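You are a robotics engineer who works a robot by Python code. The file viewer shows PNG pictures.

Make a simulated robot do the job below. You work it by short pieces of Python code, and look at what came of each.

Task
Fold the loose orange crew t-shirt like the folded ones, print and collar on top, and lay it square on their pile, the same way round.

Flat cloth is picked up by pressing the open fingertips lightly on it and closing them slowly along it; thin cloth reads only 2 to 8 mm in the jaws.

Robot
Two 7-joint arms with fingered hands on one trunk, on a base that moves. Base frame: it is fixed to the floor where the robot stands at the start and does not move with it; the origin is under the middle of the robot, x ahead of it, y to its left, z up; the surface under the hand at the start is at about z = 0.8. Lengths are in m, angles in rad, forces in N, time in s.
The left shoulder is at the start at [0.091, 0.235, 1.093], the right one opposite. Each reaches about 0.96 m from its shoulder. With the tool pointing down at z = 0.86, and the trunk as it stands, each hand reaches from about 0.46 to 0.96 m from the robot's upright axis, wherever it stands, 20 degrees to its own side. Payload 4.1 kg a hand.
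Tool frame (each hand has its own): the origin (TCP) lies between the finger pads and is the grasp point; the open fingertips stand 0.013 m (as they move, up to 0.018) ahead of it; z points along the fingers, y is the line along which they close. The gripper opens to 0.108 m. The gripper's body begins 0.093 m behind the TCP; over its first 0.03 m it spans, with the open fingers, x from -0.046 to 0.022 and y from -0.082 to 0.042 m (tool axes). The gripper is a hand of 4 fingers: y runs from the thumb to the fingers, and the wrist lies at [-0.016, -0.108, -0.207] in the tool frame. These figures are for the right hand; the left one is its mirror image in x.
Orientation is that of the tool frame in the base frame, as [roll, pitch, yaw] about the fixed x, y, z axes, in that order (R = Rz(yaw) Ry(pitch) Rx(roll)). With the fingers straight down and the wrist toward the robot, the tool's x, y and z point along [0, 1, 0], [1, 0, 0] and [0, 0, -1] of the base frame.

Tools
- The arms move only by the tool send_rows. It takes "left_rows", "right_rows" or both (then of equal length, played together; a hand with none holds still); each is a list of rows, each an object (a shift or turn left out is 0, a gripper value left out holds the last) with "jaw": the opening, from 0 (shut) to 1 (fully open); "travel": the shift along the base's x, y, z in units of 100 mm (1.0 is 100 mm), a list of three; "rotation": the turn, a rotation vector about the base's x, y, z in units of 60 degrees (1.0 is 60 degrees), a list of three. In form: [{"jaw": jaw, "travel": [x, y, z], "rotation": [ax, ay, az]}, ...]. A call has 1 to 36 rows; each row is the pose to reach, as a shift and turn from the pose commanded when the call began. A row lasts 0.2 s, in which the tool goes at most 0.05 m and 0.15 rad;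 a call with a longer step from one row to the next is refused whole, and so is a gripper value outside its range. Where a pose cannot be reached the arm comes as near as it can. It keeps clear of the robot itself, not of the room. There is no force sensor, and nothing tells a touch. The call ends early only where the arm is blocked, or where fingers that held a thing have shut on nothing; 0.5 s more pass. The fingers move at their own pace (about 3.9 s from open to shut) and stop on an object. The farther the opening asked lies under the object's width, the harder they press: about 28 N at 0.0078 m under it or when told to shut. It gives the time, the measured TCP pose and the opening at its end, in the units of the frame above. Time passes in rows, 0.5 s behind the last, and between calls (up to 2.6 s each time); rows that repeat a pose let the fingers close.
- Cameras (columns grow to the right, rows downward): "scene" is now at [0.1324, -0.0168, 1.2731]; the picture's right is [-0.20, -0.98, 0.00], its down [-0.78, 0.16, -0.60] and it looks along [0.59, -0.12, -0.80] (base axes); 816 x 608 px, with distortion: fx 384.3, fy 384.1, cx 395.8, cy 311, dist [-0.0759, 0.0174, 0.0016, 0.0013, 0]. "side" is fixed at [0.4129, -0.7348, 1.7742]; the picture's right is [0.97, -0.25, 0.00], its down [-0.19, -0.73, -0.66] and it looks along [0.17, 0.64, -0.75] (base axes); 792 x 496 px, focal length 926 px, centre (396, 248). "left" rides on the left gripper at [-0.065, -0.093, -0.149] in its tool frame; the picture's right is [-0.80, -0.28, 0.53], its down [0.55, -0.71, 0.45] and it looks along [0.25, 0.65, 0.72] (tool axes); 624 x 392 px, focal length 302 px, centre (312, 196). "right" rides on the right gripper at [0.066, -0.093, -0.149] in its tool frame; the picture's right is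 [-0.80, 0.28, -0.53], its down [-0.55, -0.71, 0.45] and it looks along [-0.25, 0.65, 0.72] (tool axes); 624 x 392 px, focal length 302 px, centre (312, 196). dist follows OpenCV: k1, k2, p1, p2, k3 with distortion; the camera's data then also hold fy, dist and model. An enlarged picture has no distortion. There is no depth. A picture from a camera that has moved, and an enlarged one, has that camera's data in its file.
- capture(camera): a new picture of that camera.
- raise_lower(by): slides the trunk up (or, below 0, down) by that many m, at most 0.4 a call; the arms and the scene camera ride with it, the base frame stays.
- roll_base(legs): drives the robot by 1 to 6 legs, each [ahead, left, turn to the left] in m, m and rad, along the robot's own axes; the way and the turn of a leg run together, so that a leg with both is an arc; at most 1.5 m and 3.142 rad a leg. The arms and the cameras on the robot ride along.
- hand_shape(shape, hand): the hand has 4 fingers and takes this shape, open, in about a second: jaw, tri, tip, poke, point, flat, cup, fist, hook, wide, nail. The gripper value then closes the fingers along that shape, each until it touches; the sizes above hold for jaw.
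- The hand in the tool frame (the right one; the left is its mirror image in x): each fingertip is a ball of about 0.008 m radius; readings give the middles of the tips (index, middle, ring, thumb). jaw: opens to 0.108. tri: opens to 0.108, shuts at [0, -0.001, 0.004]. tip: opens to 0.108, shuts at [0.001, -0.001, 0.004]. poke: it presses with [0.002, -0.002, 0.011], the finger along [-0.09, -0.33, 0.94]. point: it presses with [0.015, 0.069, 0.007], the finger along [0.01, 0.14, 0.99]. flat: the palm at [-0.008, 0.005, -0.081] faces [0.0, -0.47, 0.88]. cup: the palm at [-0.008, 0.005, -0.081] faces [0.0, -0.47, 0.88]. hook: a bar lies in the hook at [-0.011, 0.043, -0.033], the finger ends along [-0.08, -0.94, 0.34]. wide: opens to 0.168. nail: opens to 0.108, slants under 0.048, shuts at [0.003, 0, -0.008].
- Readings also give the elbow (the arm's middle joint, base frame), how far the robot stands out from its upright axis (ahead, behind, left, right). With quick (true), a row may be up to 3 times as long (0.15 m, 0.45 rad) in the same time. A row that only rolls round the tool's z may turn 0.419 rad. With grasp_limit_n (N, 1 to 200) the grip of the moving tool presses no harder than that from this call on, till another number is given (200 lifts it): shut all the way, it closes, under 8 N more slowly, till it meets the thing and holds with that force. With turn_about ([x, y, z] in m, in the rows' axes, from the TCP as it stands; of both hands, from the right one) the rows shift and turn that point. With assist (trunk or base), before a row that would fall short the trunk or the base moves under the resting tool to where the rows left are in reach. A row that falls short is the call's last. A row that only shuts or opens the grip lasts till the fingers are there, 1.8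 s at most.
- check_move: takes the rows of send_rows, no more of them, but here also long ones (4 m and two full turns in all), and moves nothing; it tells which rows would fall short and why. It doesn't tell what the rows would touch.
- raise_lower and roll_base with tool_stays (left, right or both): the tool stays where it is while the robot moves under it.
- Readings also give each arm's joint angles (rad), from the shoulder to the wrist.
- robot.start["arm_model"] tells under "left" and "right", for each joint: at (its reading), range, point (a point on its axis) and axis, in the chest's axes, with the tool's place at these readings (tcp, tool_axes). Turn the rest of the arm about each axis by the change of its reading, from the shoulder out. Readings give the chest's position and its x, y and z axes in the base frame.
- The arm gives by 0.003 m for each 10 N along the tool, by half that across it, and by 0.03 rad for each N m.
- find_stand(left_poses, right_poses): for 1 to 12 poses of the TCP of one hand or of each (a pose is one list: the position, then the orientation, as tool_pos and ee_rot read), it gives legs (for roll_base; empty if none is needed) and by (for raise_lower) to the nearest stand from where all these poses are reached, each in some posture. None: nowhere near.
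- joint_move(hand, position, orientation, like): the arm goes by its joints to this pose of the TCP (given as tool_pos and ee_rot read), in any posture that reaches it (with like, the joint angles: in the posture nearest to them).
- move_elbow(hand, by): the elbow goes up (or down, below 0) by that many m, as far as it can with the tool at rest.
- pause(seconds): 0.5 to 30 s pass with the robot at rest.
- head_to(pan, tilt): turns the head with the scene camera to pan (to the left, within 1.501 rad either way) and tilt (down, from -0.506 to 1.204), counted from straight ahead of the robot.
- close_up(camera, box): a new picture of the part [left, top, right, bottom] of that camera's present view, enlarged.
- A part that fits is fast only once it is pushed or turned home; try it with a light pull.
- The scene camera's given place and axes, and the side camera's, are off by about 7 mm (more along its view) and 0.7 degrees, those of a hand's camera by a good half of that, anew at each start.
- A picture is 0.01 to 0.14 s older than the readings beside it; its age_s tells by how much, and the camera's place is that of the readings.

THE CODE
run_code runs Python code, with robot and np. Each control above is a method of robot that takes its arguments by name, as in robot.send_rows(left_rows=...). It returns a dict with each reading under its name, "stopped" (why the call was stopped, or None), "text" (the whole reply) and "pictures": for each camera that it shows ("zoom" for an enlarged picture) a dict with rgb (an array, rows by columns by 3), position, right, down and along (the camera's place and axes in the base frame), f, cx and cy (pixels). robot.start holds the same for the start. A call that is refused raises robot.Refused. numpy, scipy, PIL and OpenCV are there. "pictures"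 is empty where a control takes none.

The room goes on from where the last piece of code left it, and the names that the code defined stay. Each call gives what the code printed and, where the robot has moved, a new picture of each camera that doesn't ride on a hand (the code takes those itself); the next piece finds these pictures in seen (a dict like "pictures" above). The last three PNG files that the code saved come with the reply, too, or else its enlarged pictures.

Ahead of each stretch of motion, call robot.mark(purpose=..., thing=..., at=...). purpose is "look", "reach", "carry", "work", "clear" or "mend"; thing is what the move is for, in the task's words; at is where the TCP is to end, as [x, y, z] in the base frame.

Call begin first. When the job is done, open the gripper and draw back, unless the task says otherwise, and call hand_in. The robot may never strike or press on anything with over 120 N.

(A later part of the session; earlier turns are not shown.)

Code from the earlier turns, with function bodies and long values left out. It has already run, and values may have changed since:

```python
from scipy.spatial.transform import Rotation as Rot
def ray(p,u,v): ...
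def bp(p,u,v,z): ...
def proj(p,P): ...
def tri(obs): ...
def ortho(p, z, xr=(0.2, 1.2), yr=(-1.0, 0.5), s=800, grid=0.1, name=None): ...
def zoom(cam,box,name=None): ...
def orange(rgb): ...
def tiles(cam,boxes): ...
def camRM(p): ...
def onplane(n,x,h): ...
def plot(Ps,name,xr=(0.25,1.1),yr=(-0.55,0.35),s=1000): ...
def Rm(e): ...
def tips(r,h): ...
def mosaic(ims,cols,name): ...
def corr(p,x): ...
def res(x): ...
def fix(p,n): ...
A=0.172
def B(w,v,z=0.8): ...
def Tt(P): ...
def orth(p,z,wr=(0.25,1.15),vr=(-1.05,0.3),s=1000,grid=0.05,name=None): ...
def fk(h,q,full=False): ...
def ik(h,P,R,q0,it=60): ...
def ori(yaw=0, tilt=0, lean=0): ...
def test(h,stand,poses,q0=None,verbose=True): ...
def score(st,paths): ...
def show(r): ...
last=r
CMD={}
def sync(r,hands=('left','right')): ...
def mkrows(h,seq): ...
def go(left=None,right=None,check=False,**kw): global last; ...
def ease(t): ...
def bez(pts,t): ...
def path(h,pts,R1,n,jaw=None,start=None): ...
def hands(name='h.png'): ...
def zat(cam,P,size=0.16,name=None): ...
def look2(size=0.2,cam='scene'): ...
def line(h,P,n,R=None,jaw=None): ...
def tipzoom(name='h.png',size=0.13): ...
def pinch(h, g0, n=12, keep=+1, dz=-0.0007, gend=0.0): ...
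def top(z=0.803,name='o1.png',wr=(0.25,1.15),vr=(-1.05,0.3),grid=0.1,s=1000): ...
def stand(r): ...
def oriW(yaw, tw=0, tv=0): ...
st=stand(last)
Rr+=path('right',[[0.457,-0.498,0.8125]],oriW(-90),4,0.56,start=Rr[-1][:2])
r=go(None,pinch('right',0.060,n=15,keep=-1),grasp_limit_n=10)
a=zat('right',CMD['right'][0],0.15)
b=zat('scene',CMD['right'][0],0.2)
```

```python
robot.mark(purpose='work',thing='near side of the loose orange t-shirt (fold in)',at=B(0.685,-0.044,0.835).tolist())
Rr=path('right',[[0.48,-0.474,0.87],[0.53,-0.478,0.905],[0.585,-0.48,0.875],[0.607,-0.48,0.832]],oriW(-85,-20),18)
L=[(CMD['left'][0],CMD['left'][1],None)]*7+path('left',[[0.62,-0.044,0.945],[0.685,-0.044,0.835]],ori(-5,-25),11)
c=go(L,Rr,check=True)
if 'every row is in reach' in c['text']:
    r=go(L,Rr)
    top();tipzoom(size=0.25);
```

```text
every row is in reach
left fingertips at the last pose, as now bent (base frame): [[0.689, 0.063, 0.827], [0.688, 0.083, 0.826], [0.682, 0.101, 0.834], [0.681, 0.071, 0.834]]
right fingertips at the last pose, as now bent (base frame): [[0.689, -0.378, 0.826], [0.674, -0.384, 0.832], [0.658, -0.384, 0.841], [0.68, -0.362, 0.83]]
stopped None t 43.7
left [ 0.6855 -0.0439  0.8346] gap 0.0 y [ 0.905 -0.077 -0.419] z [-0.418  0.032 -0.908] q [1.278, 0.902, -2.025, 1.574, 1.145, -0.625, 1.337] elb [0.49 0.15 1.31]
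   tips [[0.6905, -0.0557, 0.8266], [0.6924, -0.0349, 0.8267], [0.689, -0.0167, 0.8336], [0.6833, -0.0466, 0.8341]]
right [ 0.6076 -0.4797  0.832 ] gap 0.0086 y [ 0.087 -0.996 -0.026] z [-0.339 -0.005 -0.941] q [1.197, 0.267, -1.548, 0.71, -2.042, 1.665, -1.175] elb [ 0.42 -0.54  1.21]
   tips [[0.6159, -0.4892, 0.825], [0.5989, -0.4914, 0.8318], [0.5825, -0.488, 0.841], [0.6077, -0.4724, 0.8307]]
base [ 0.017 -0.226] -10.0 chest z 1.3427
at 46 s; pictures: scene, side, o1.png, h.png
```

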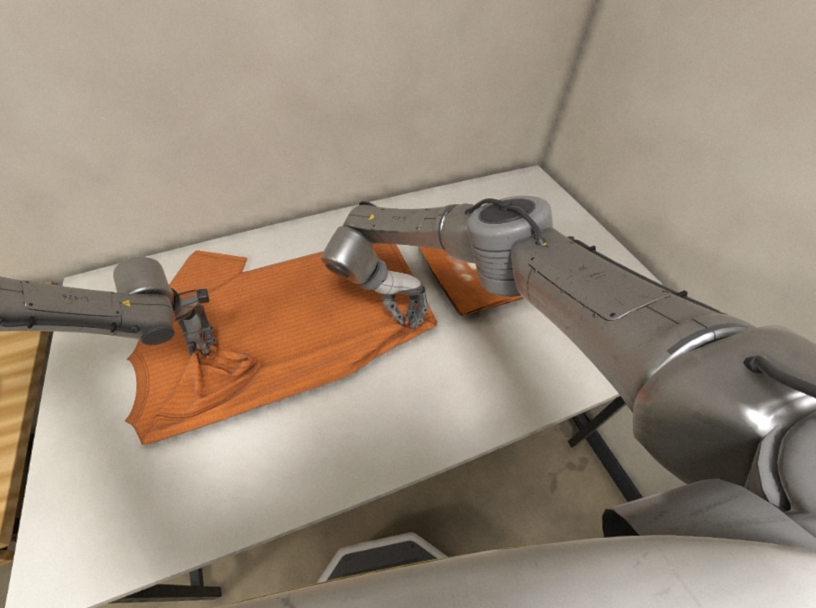

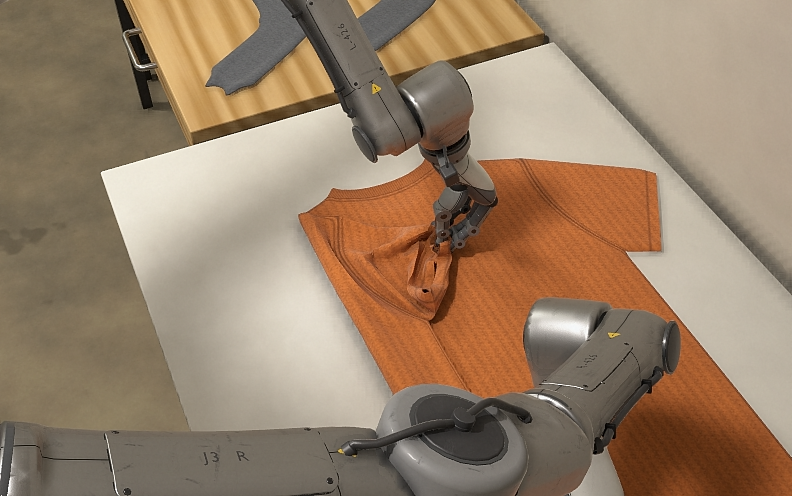

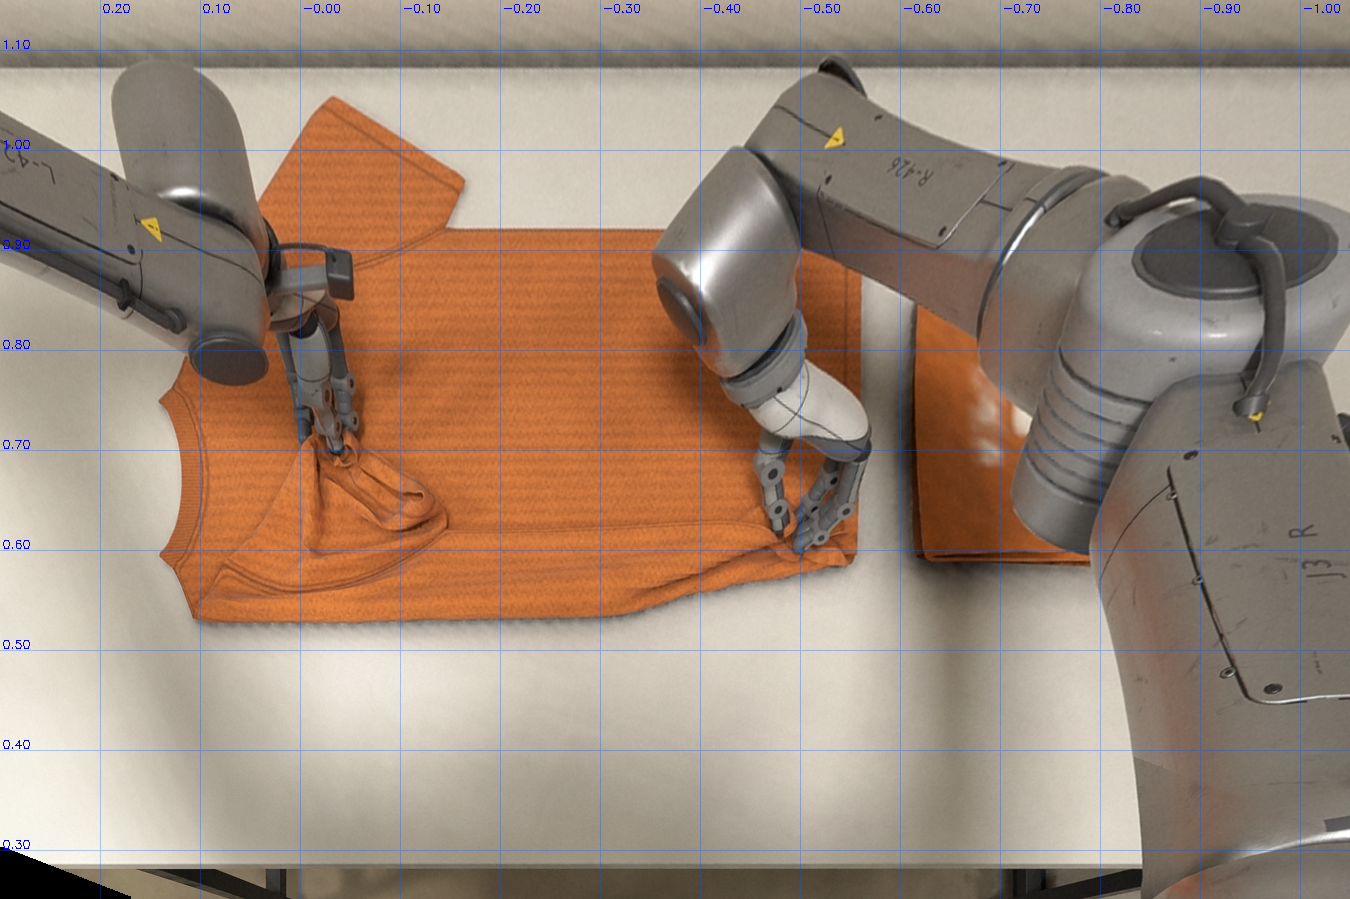

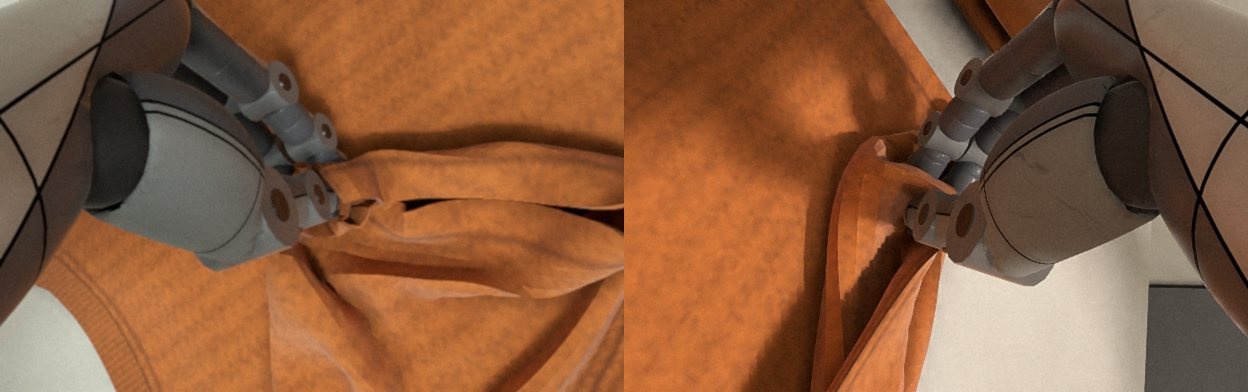

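```python
a=zat('scene',[0.59,-0.46,0.81],0.26,'z1.png');b=zat('scene',[0.62,-0.04,0.81],0.3,'z2.png');c=zat('right',[0.58,-0.44,0.81],0.3,'z3.png')
```

```text
at 49 s; pictures: z1.png, z2.png, z3.png
```

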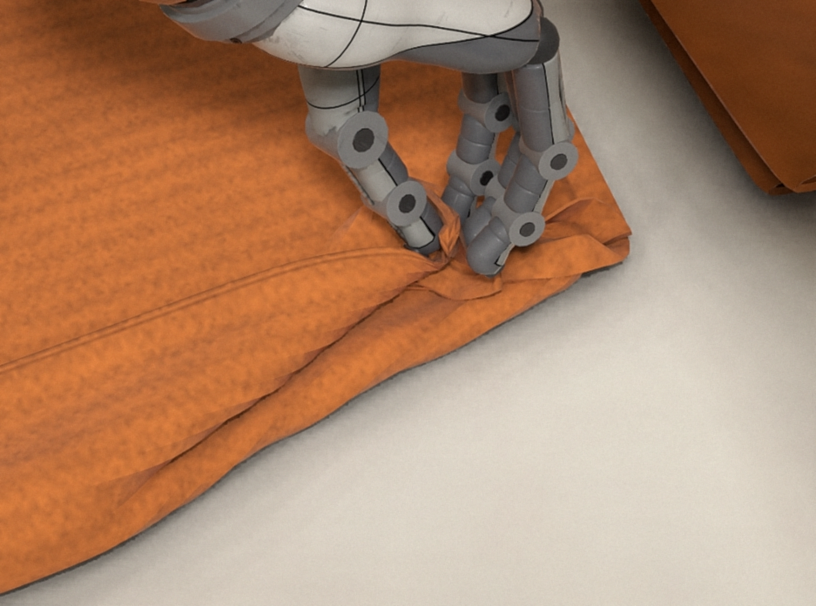

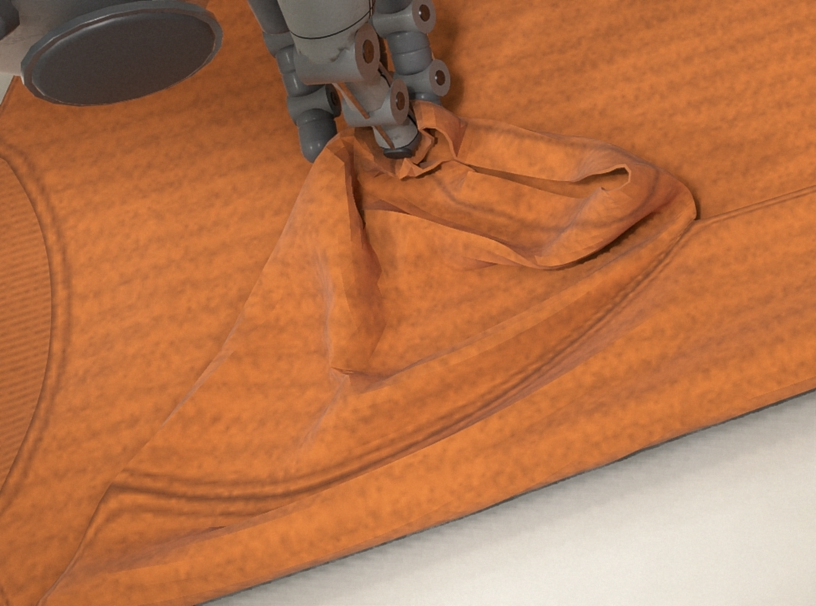

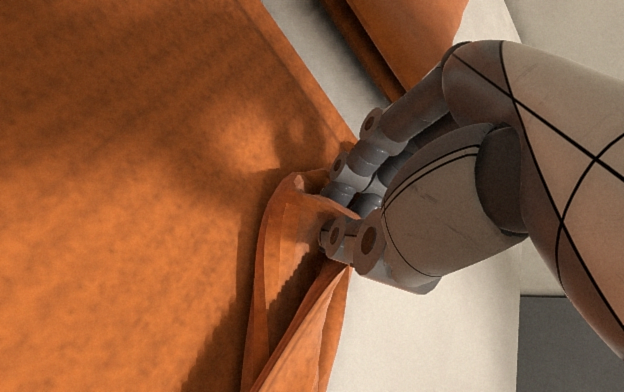

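```python
robot.mark(purpose='work',thing='near side of the loose orange t-shirt (set the fold line at the hem)',at=B(0.555,-0.492,0.835).tolist())
Rr=path('right',[[0.585,-0.486,0.862],[0.555,-0.492,0.86],[0.553,-0.492,0.838]],oriW(-85,-32),8)
c=go(None,Rr,check=True)
if 'every row is in reach' in c['text']:
    r=go(None,Rr)
    top(wr=(0.45,0.8),vr=(-0.65,0.2),s=1500,grid=0.05);a=zat('scene',[0.57,-0.46,0.81],0.26,'z1.png');c=zat('right',[0.56,-0.47,0.81],0.3,'z3.png')
```

```text
every row is in reach
right fingertips at the last pose, as now bent (base frame): [[0.637, -0.398, 0.829], [0.621, -0.404, 0.838], [0.608, -0.4, 0.852], [0.627, -0.383, 0.836]]
stopped None t 51.3
left [ 0.6855 -0.044   0.8346] gap 0.0 y [ 0.905 -0.077 -0.419] z [-0.418  0.032 -0.908] q [1.278, 0.902, -2.025, 1.574, 1.145, -0.625, 1.337] elb [0.49 0.15 1.31]
   tips [[0.6905, -0.0558, 0.8266], [0.6924, -0.035, 0.8267], [0.689, -0.0168, 0.8336], [0.6833, -0.0467, 0.8341]]
right [ 0.553  -0.4924  0.8376] gap 0.0047 y [ 0.075 -0.996 -0.047] z [-0.53   0.    -0.848] q [1.171, 0.311, -1.564, 0.77, -1.962, 1.796, -1.264] elb [ 0.41 -0.56  1.2 ]
   tips [[0.559, -0.5016, 0.8299], [0.543, -0.5044, 0.8382], [0.5303, -0.4993, 0.8508], [0.5529, -0.4856, 0.8354]]
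base [ 0.017 -0.226] -10.0 chest z 1.3427
at 53 s; pictures: scene, side, o1.png, z1.png, z3.png
```

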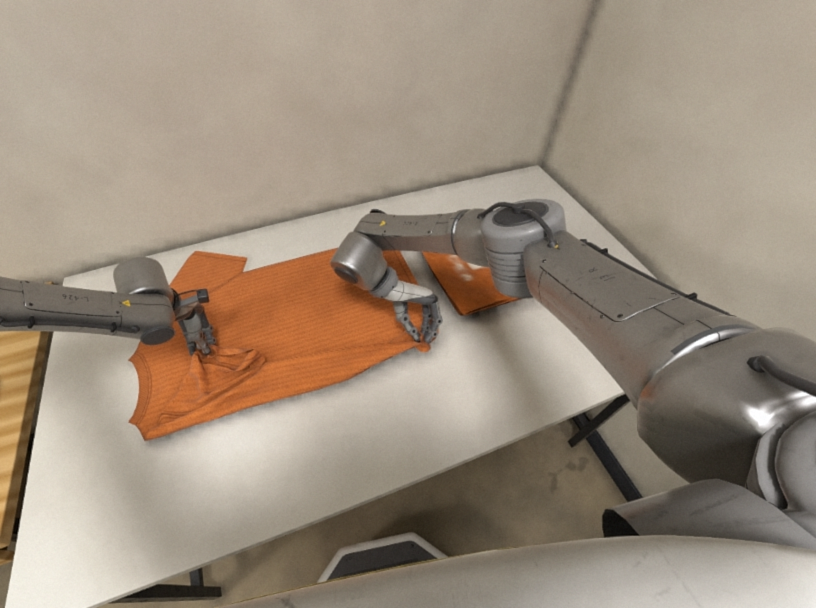

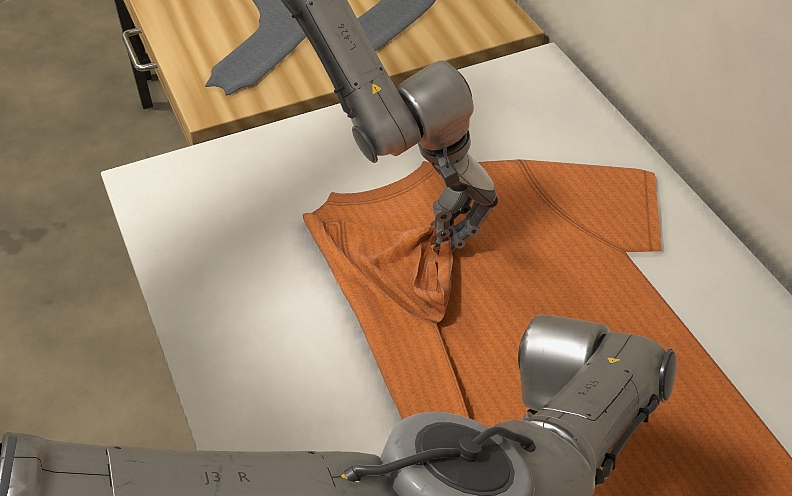

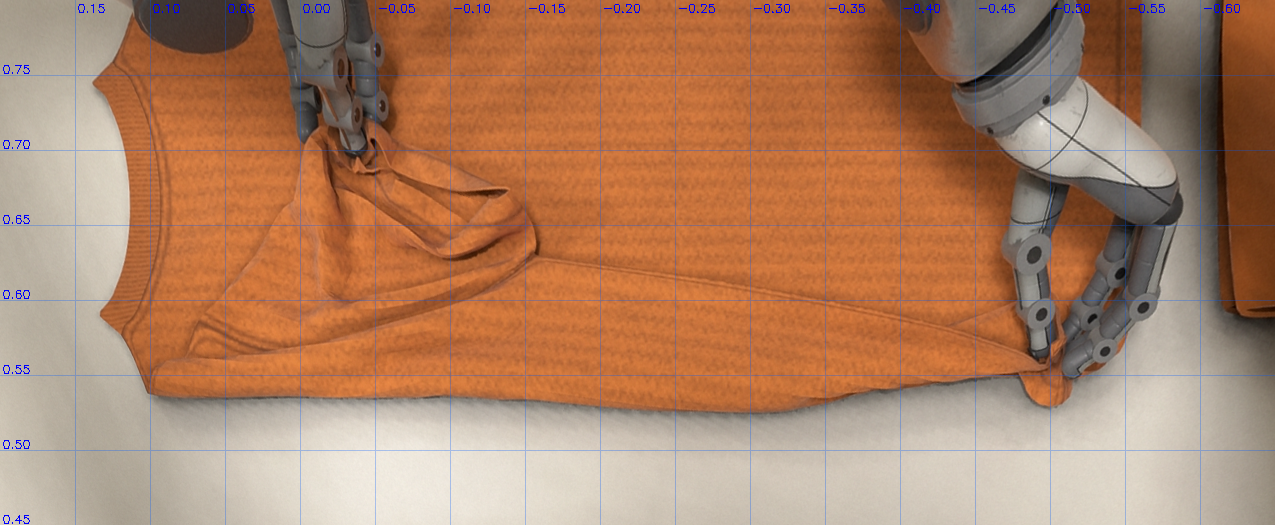

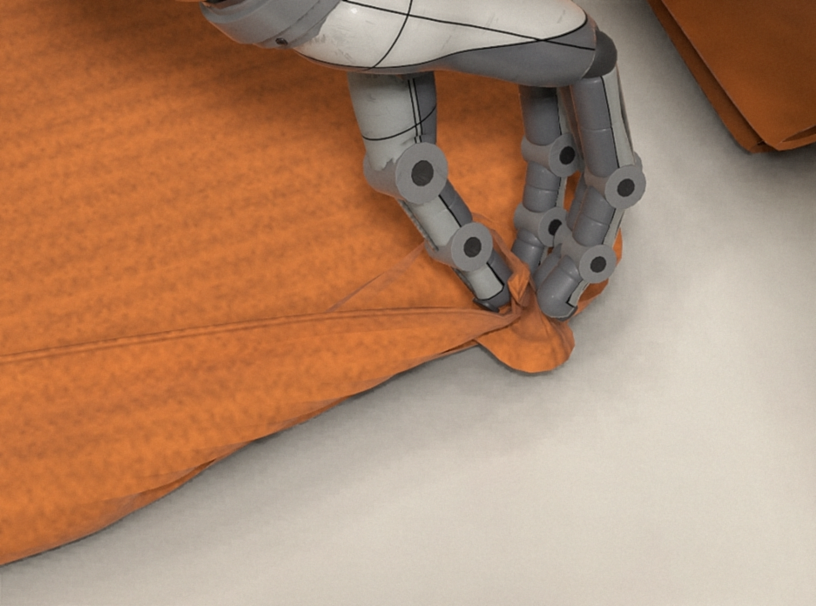

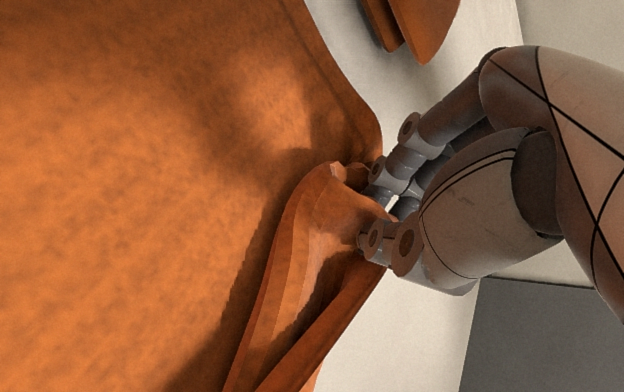

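```python
robot.mark(purpose='clear',thing='near side of the loose orange t-shirt (let go)',at=B(0.70,-0.044,0.835).tolist())
L=line('left',[0.700,-0.044,0.834],8,R=ori(-5,-15),jaw=0.36)
Rr=line('right',[0.565,-0.492,0.838],8,R=oriW(-85,-25),jaw=0.45)
r=go(L,Rr)
top(wr=(0.45,0.8),vr=(-0.65,0.2),s=1500,grid=0.05);a=zat('scene',[0.57,-0.48,0.81],0.26);b=zat('side',[0.65,-0.05,0.81],0.35);mosaic([a['rgb'],b['rgb']],2,'s.png');tipzoom(size=0.3);
```

```text
stopped None t 55.3
left [ 0.7    -0.0442  0.8341] gap 0.0391 y [ 0.962 -0.084 -0.259] z [-0.258  0.022 -0.966] q [1.194, 0.949, -1.97, 1.613, 0.752, -0.63, 1.595] elb [0.48 0.17 1.29]
   tips [[0.7247, -0.0558, 0.8231], [0.726, -0.0356, 0.8233], [0.729, -0.0198, 0.8266], [0.6724, -0.0389, 0.8382]]
right [ 0.565  -0.4923  0.8378] gap 0.0479 y [ 0.08  -0.996 -0.035] z [-0.426 -0.003 -0.905] q [1.18, 0.351, -1.566, 0.869, -1.991, 1.74, -1.147] elb [ 0.41 -0.57  1.21]
   tips [[0.5736, -0.5242, 0.8284], [0.5578, -0.5247, 0.8363], [0.543, -0.5271, 0.8486], [0.5587, -0.4592, 0.8372]]
base [ 0.017 -0.226] -10.0 chest z 1.343
at 55 s; pictures: scene, side, o1.png, s.png, h.png
```

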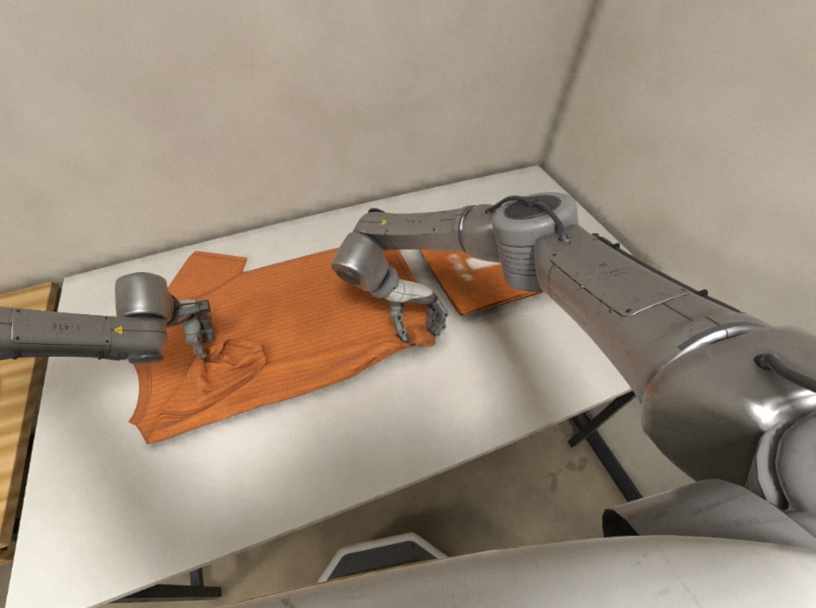

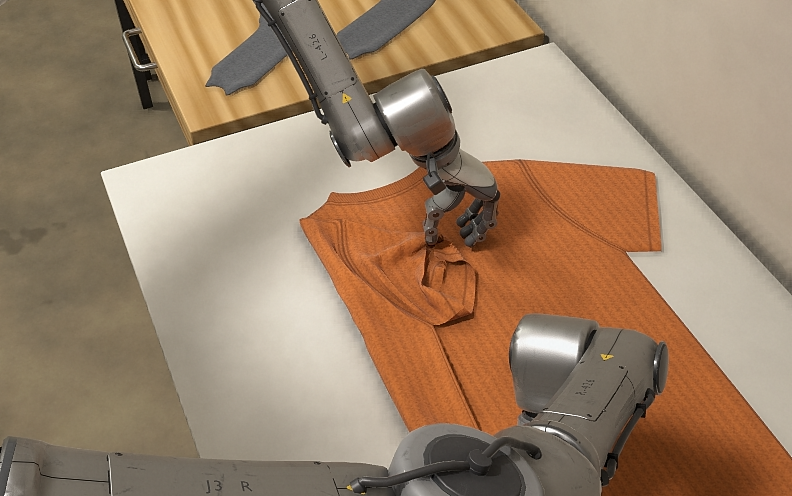

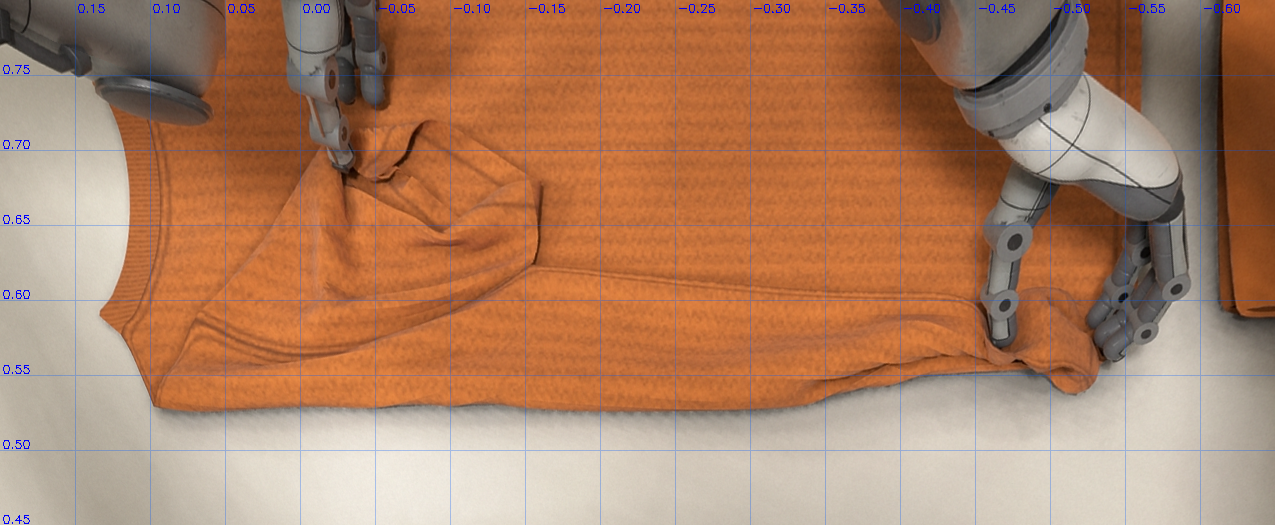

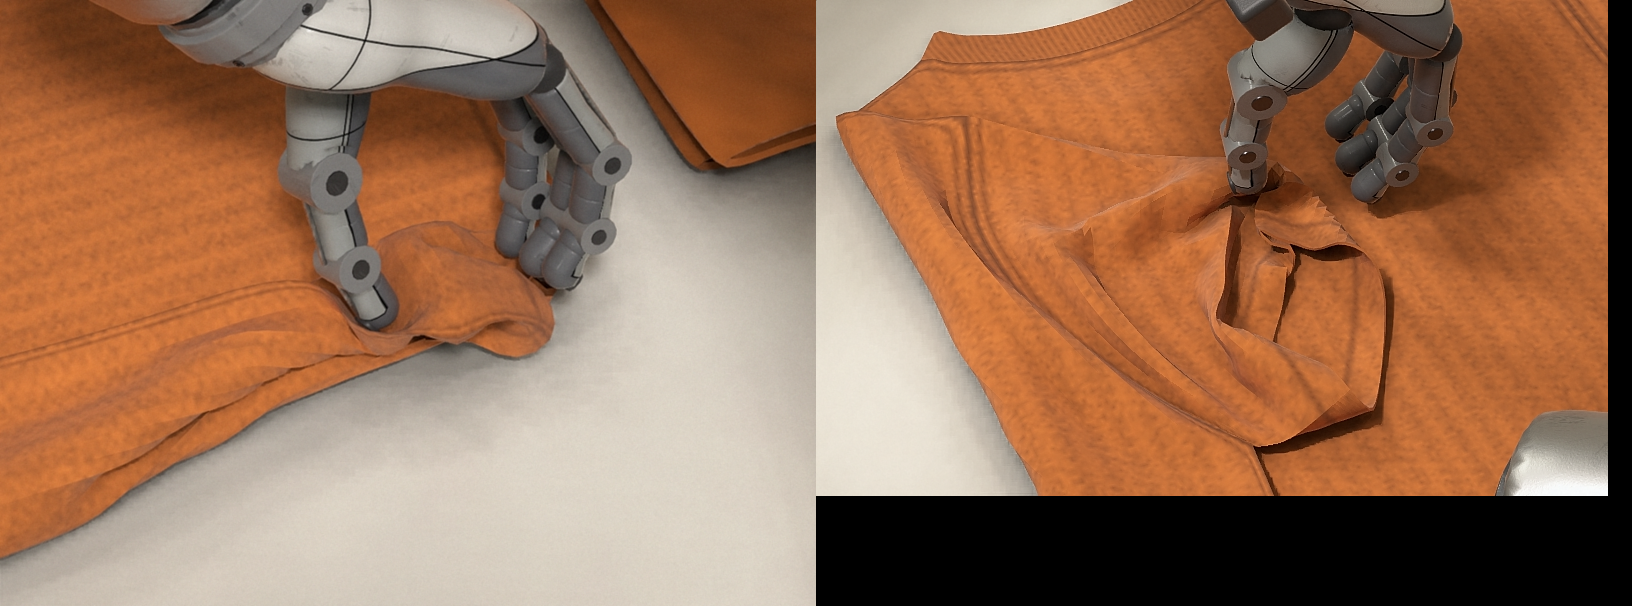

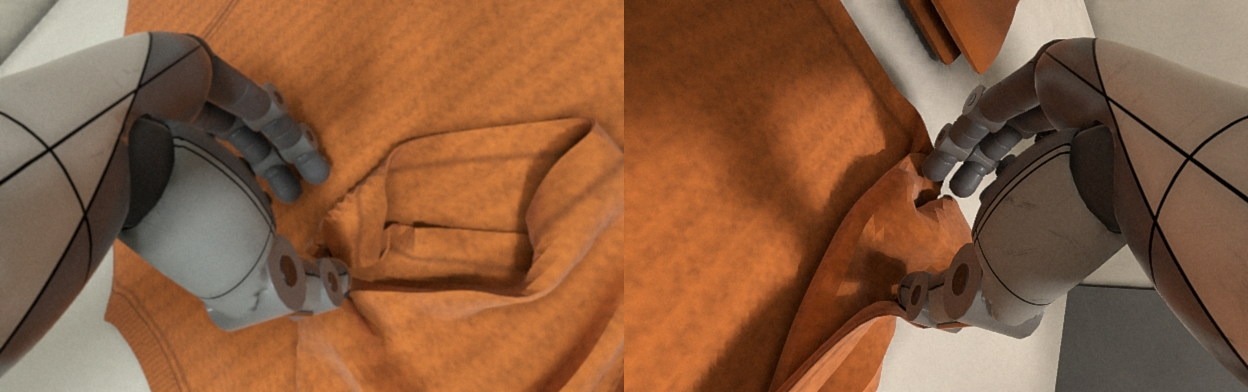

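```python
robot.mark(purpose='clear',thing='near side of the loose orange t-shirt (stroke out and draw back)',at=B(0.80,-0.044,0.87).tolist())
L=path('left',[[0.73,-0.044,0.822],[0.80,-0.044,0.815],[0.805,-0.044,0.87]],ori(-5,8),10)
Rr=path('right',[[0.60,-0.485,0.832],[0.65,-0.49,0.83],[0.655,-0.50,0.885]],oriW(-60,-5),10)
print(np.round([l[0] for l in L],3).tolist())
c=go(L,Rr,check=True)
if 'every row is in reach' in c['text']:
    r=go(L,Rr)
    top(wr=(0.45,0.8),vr=(-0.65,0.2),s=1500,grid=0.05);a=zat('scene',[0.57,-0.48,0.81],0.26);b=zat('side',[0.65,-0.05,0.81],0.35);mosaic([a['rgb'],b['rgb']],2,'s.png');hands();
```

```text
[[0.707, -0.044, 0.832], [0.718, -0.044, 0.829], [0.731, -0.044, 0.826], [0.747, -0.044, 0.826], [0.764, -0.044, 0.827], [0.779, -0.044, 0.832], [0.792, -0.044, 0.841], [0.8, -0.044, 0.852], [0.804, -0.044, 0.863], [0.805, -0.044, 0.87]]
every row is in reach
left fingertips at the last pose, as now bent (base frame): [[0.829, 0.088, 0.87], [0.827, 0.107, 0.87], [0.826, 0.124, 0.874], [0.773, 0.094, 0.863]]
right fingertips at the last pose, as now bent (base frame): [[0.758, -0.399, 0.878], [0.744, -0.411, 0.88], [0.731, -0.422, 0.885], [0.707, -0.357, 0.883]]
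stopped None t 57.9
left [ 0.8046 -0.0436  0.87  ] gap 0.039 y [ 0.986 -0.087  0.143] z [ 0.143 -0.011 -0.99 ] q [1.021, 0.939, -1.726, 1.419, 0.185, -0.62, 1.836] elb [0.46 0.18 1.25]
   tips [[0.8316, -0.0555, 0.87], [0.8328, -0.0352, 0.87], [0.8344, -0.0193, 0.8737], [0.7777, -0.0384, 0.8627]]
right [ 0.6547 -0.5002  0.8846] gap 0.0479 y [ 0.495 -0.868 -0.043] z [-0.088 -0.001 -0.996] q [1.271, 0.538, -1.573, 1.199, -2.217, 1.412, -1.189] elb [ 0.41 -0.63  1.27]
   tips [[0.6782, -0.5243, 0.8776], [0.6626, -0.5322, 0.8794], [0.6472, -0.5422, 0.8856], [0.6358, -0.4725, 0.8832]]
base [ 0.017 -0.226] -10.0 chest z 1.3426
at 58 s; pictures: scene, side, o1.png, s.png, h.png
```

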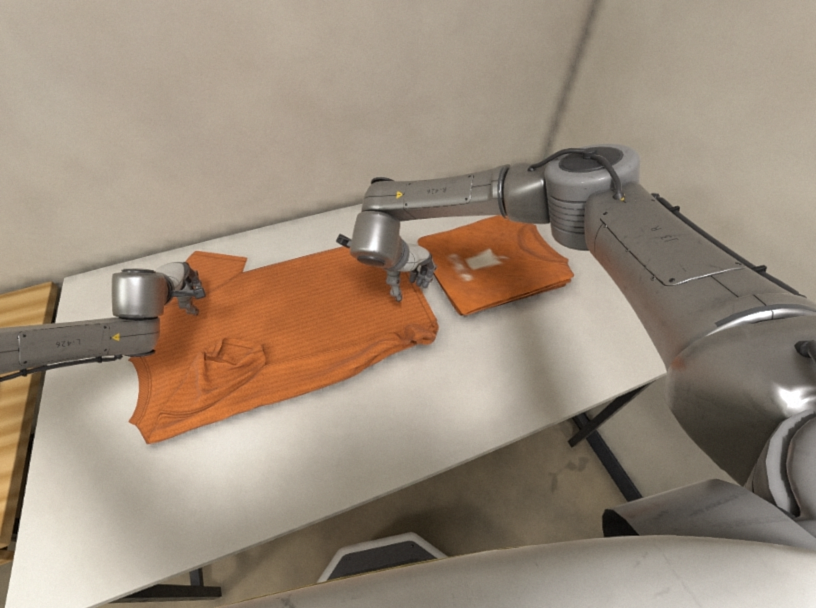

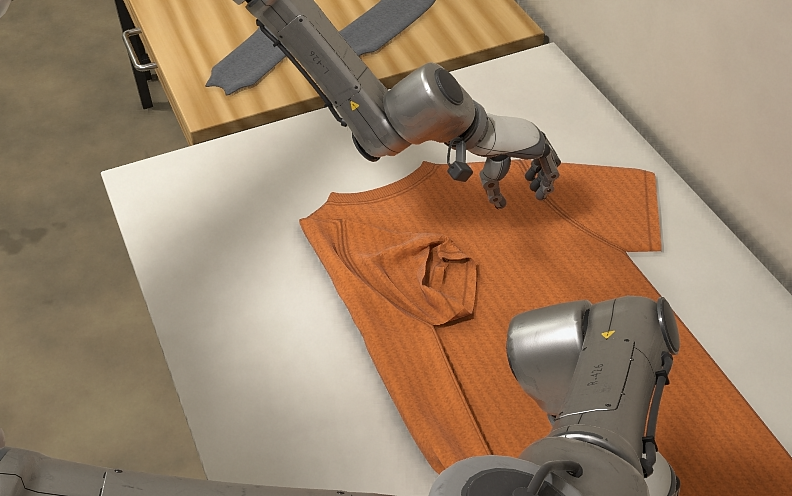

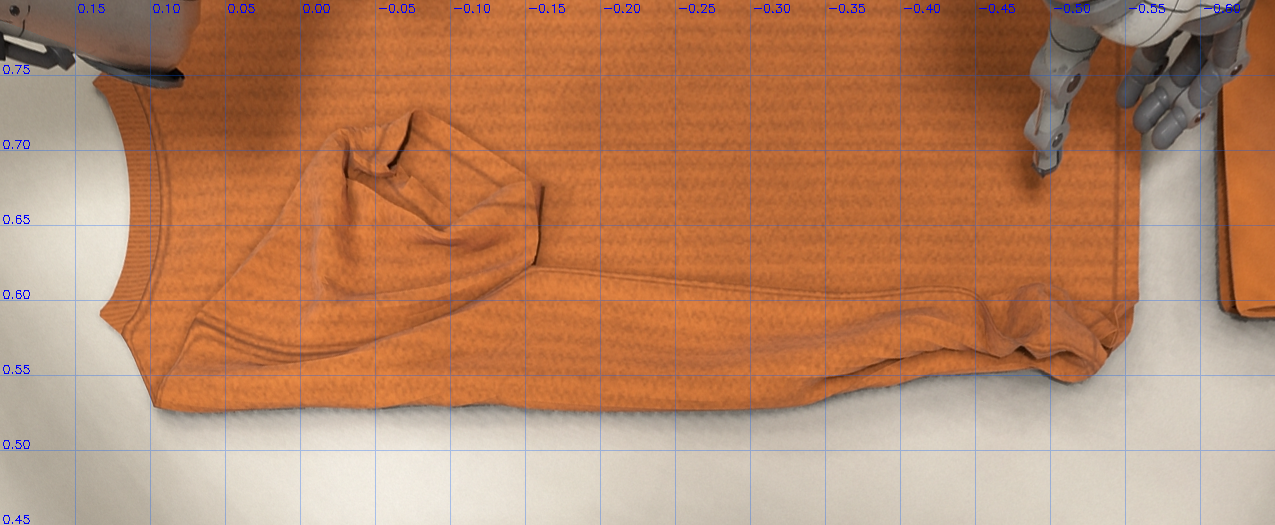

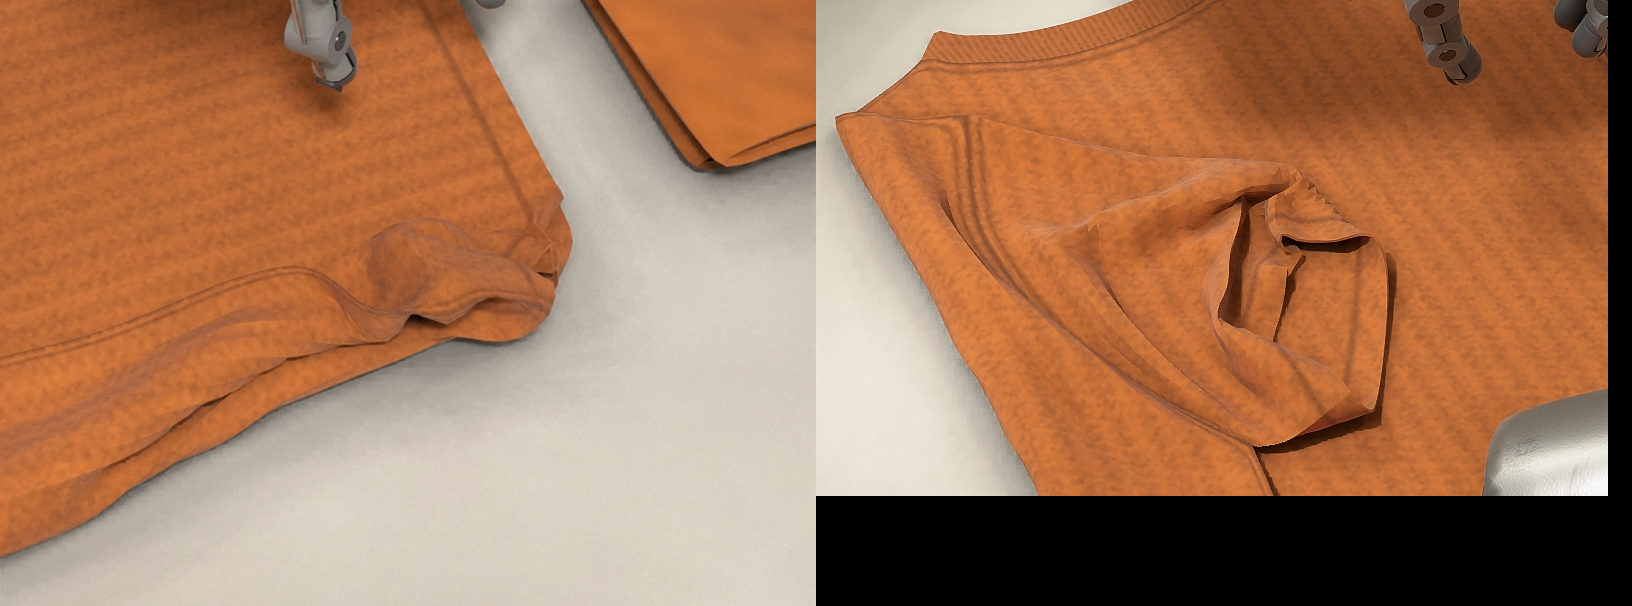

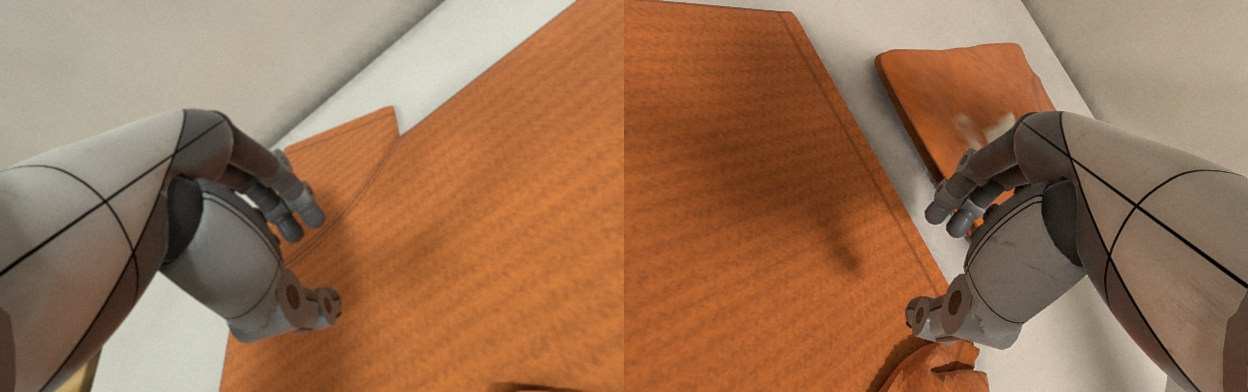

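```python
za=zat('scene',[0.58,-0.49,0.81],0.18,'z1.png');zb=zat('scene',[0.66,-0.06,0.81],0.24,'z2.png');zc=fix(zoom('right',[200,290,400,392],'z3.png'),'right')
zs=zat('side',[0.66,-0.06,0.81],0.24)
```

```text
at 58 s; pictures: z1.png, z2.png, z3.png
```

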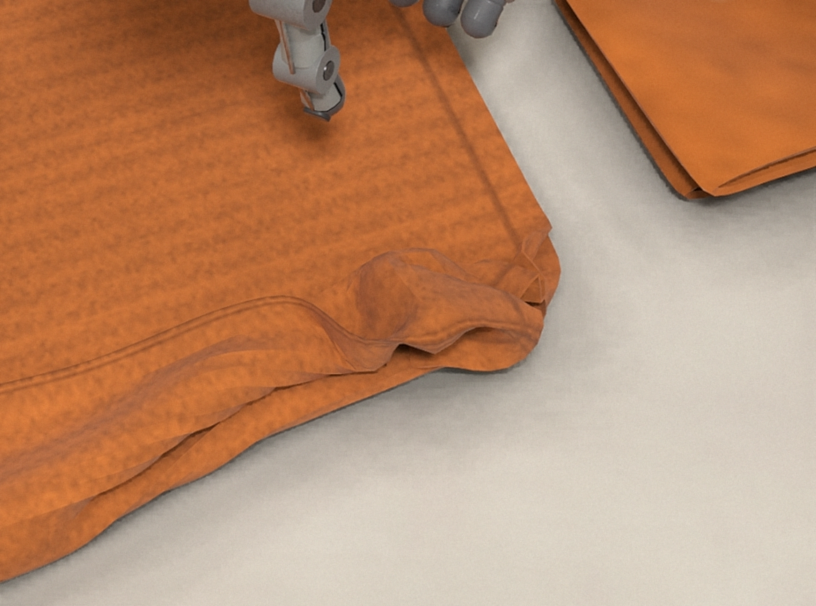

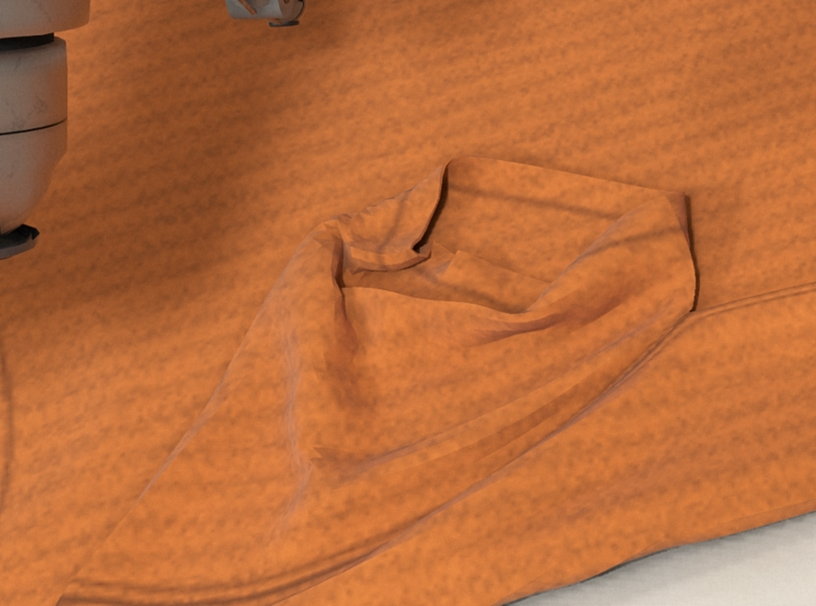

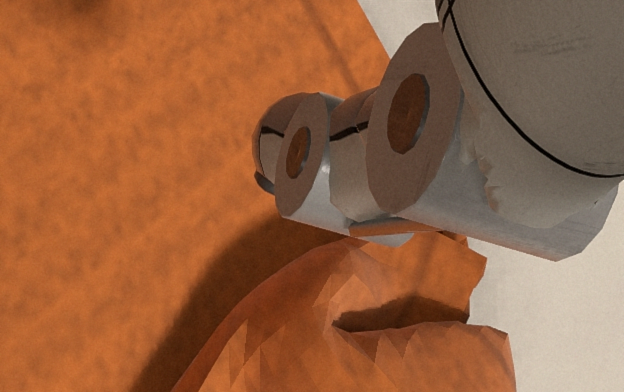

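```python
def tcp_for(tip,R,loc): return np.array(tip,float)-R@np.array(loc,float)
THR=np.array([-0.0023,-0.0315,0.0034])
robot.mark(purpose='mend',thing='rolled hem corner of the loose orange t-shirt',at=B(0.53,-0.50,0.86).tolist())
Rg=ori(-15,15)
Pg=tcp_for([0.505,-0.492,0.838],Rg,THR);print(Pg)
Rr=path('right',[[0.56,-0.50,0.89],Pg],Rg,9)
c=go(None,Rr,check=True)
if 'every row is in reach' in c['text']:
    r=go(None,Rr)
    za=zat('scene',[0.58,-0.49,0.81],0.18,'z1.png');zc=zat('right',[0.57,-0.48,0.81],0.22,'z3.png')
    mosaic([zb['rgb'],zs['rgb']],2,'s.png')
```

```text
[ 0.53413518 -0.49742561  0.84943695]
every row is in reach
right fingertips at the last pose, as now bent (base frame): [[0.644, -0.393, 0.853], [0.643, -0.411, 0.854], [0.64, -0.428, 0.858], [0.58, -0.399, 0.838]]
stopped None t 60.8
left [ 0.8046 -0.0435  0.8697] gap 0.039 y [ 0.986 -0.086  0.141] z [ 0.141 -0.012 -0.99 ] q [1.023, 0.935, -1.726, 1.417, 0.188, -0.62, 1.834] elb [0.46 0.18 1.25]
   tips [[0.8316, -0.0553, 0.8696], [0.8328, -0.0351, 0.8697], [0.8344, -0.0191, 0.8733], [0.7777, -0.0383, 0.8625]]
right [ 0.5356 -0.4957  0.8495] gap 0.0479 y [ 0.934 -0.246  0.261] z [ 0.251 -0.069 -0.965] q [1.587, 0.333, -2.48, 1.892, -2.859, 1.267, -0.342] elb [ 0.45 -0.54  1.34]
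   tips [[0.5697, -0.4955, 0.8533], [0.5642, -0.5122, 0.8535], [0.5589, -0.5302, 0.8584], [0.5045, -0.4901, 0.8378]]
base [ 0.017 -0.226] -10.0 chest z 1.3429
at 61 s; pictures: scene, side, z1.png, z3.png, s.png
```

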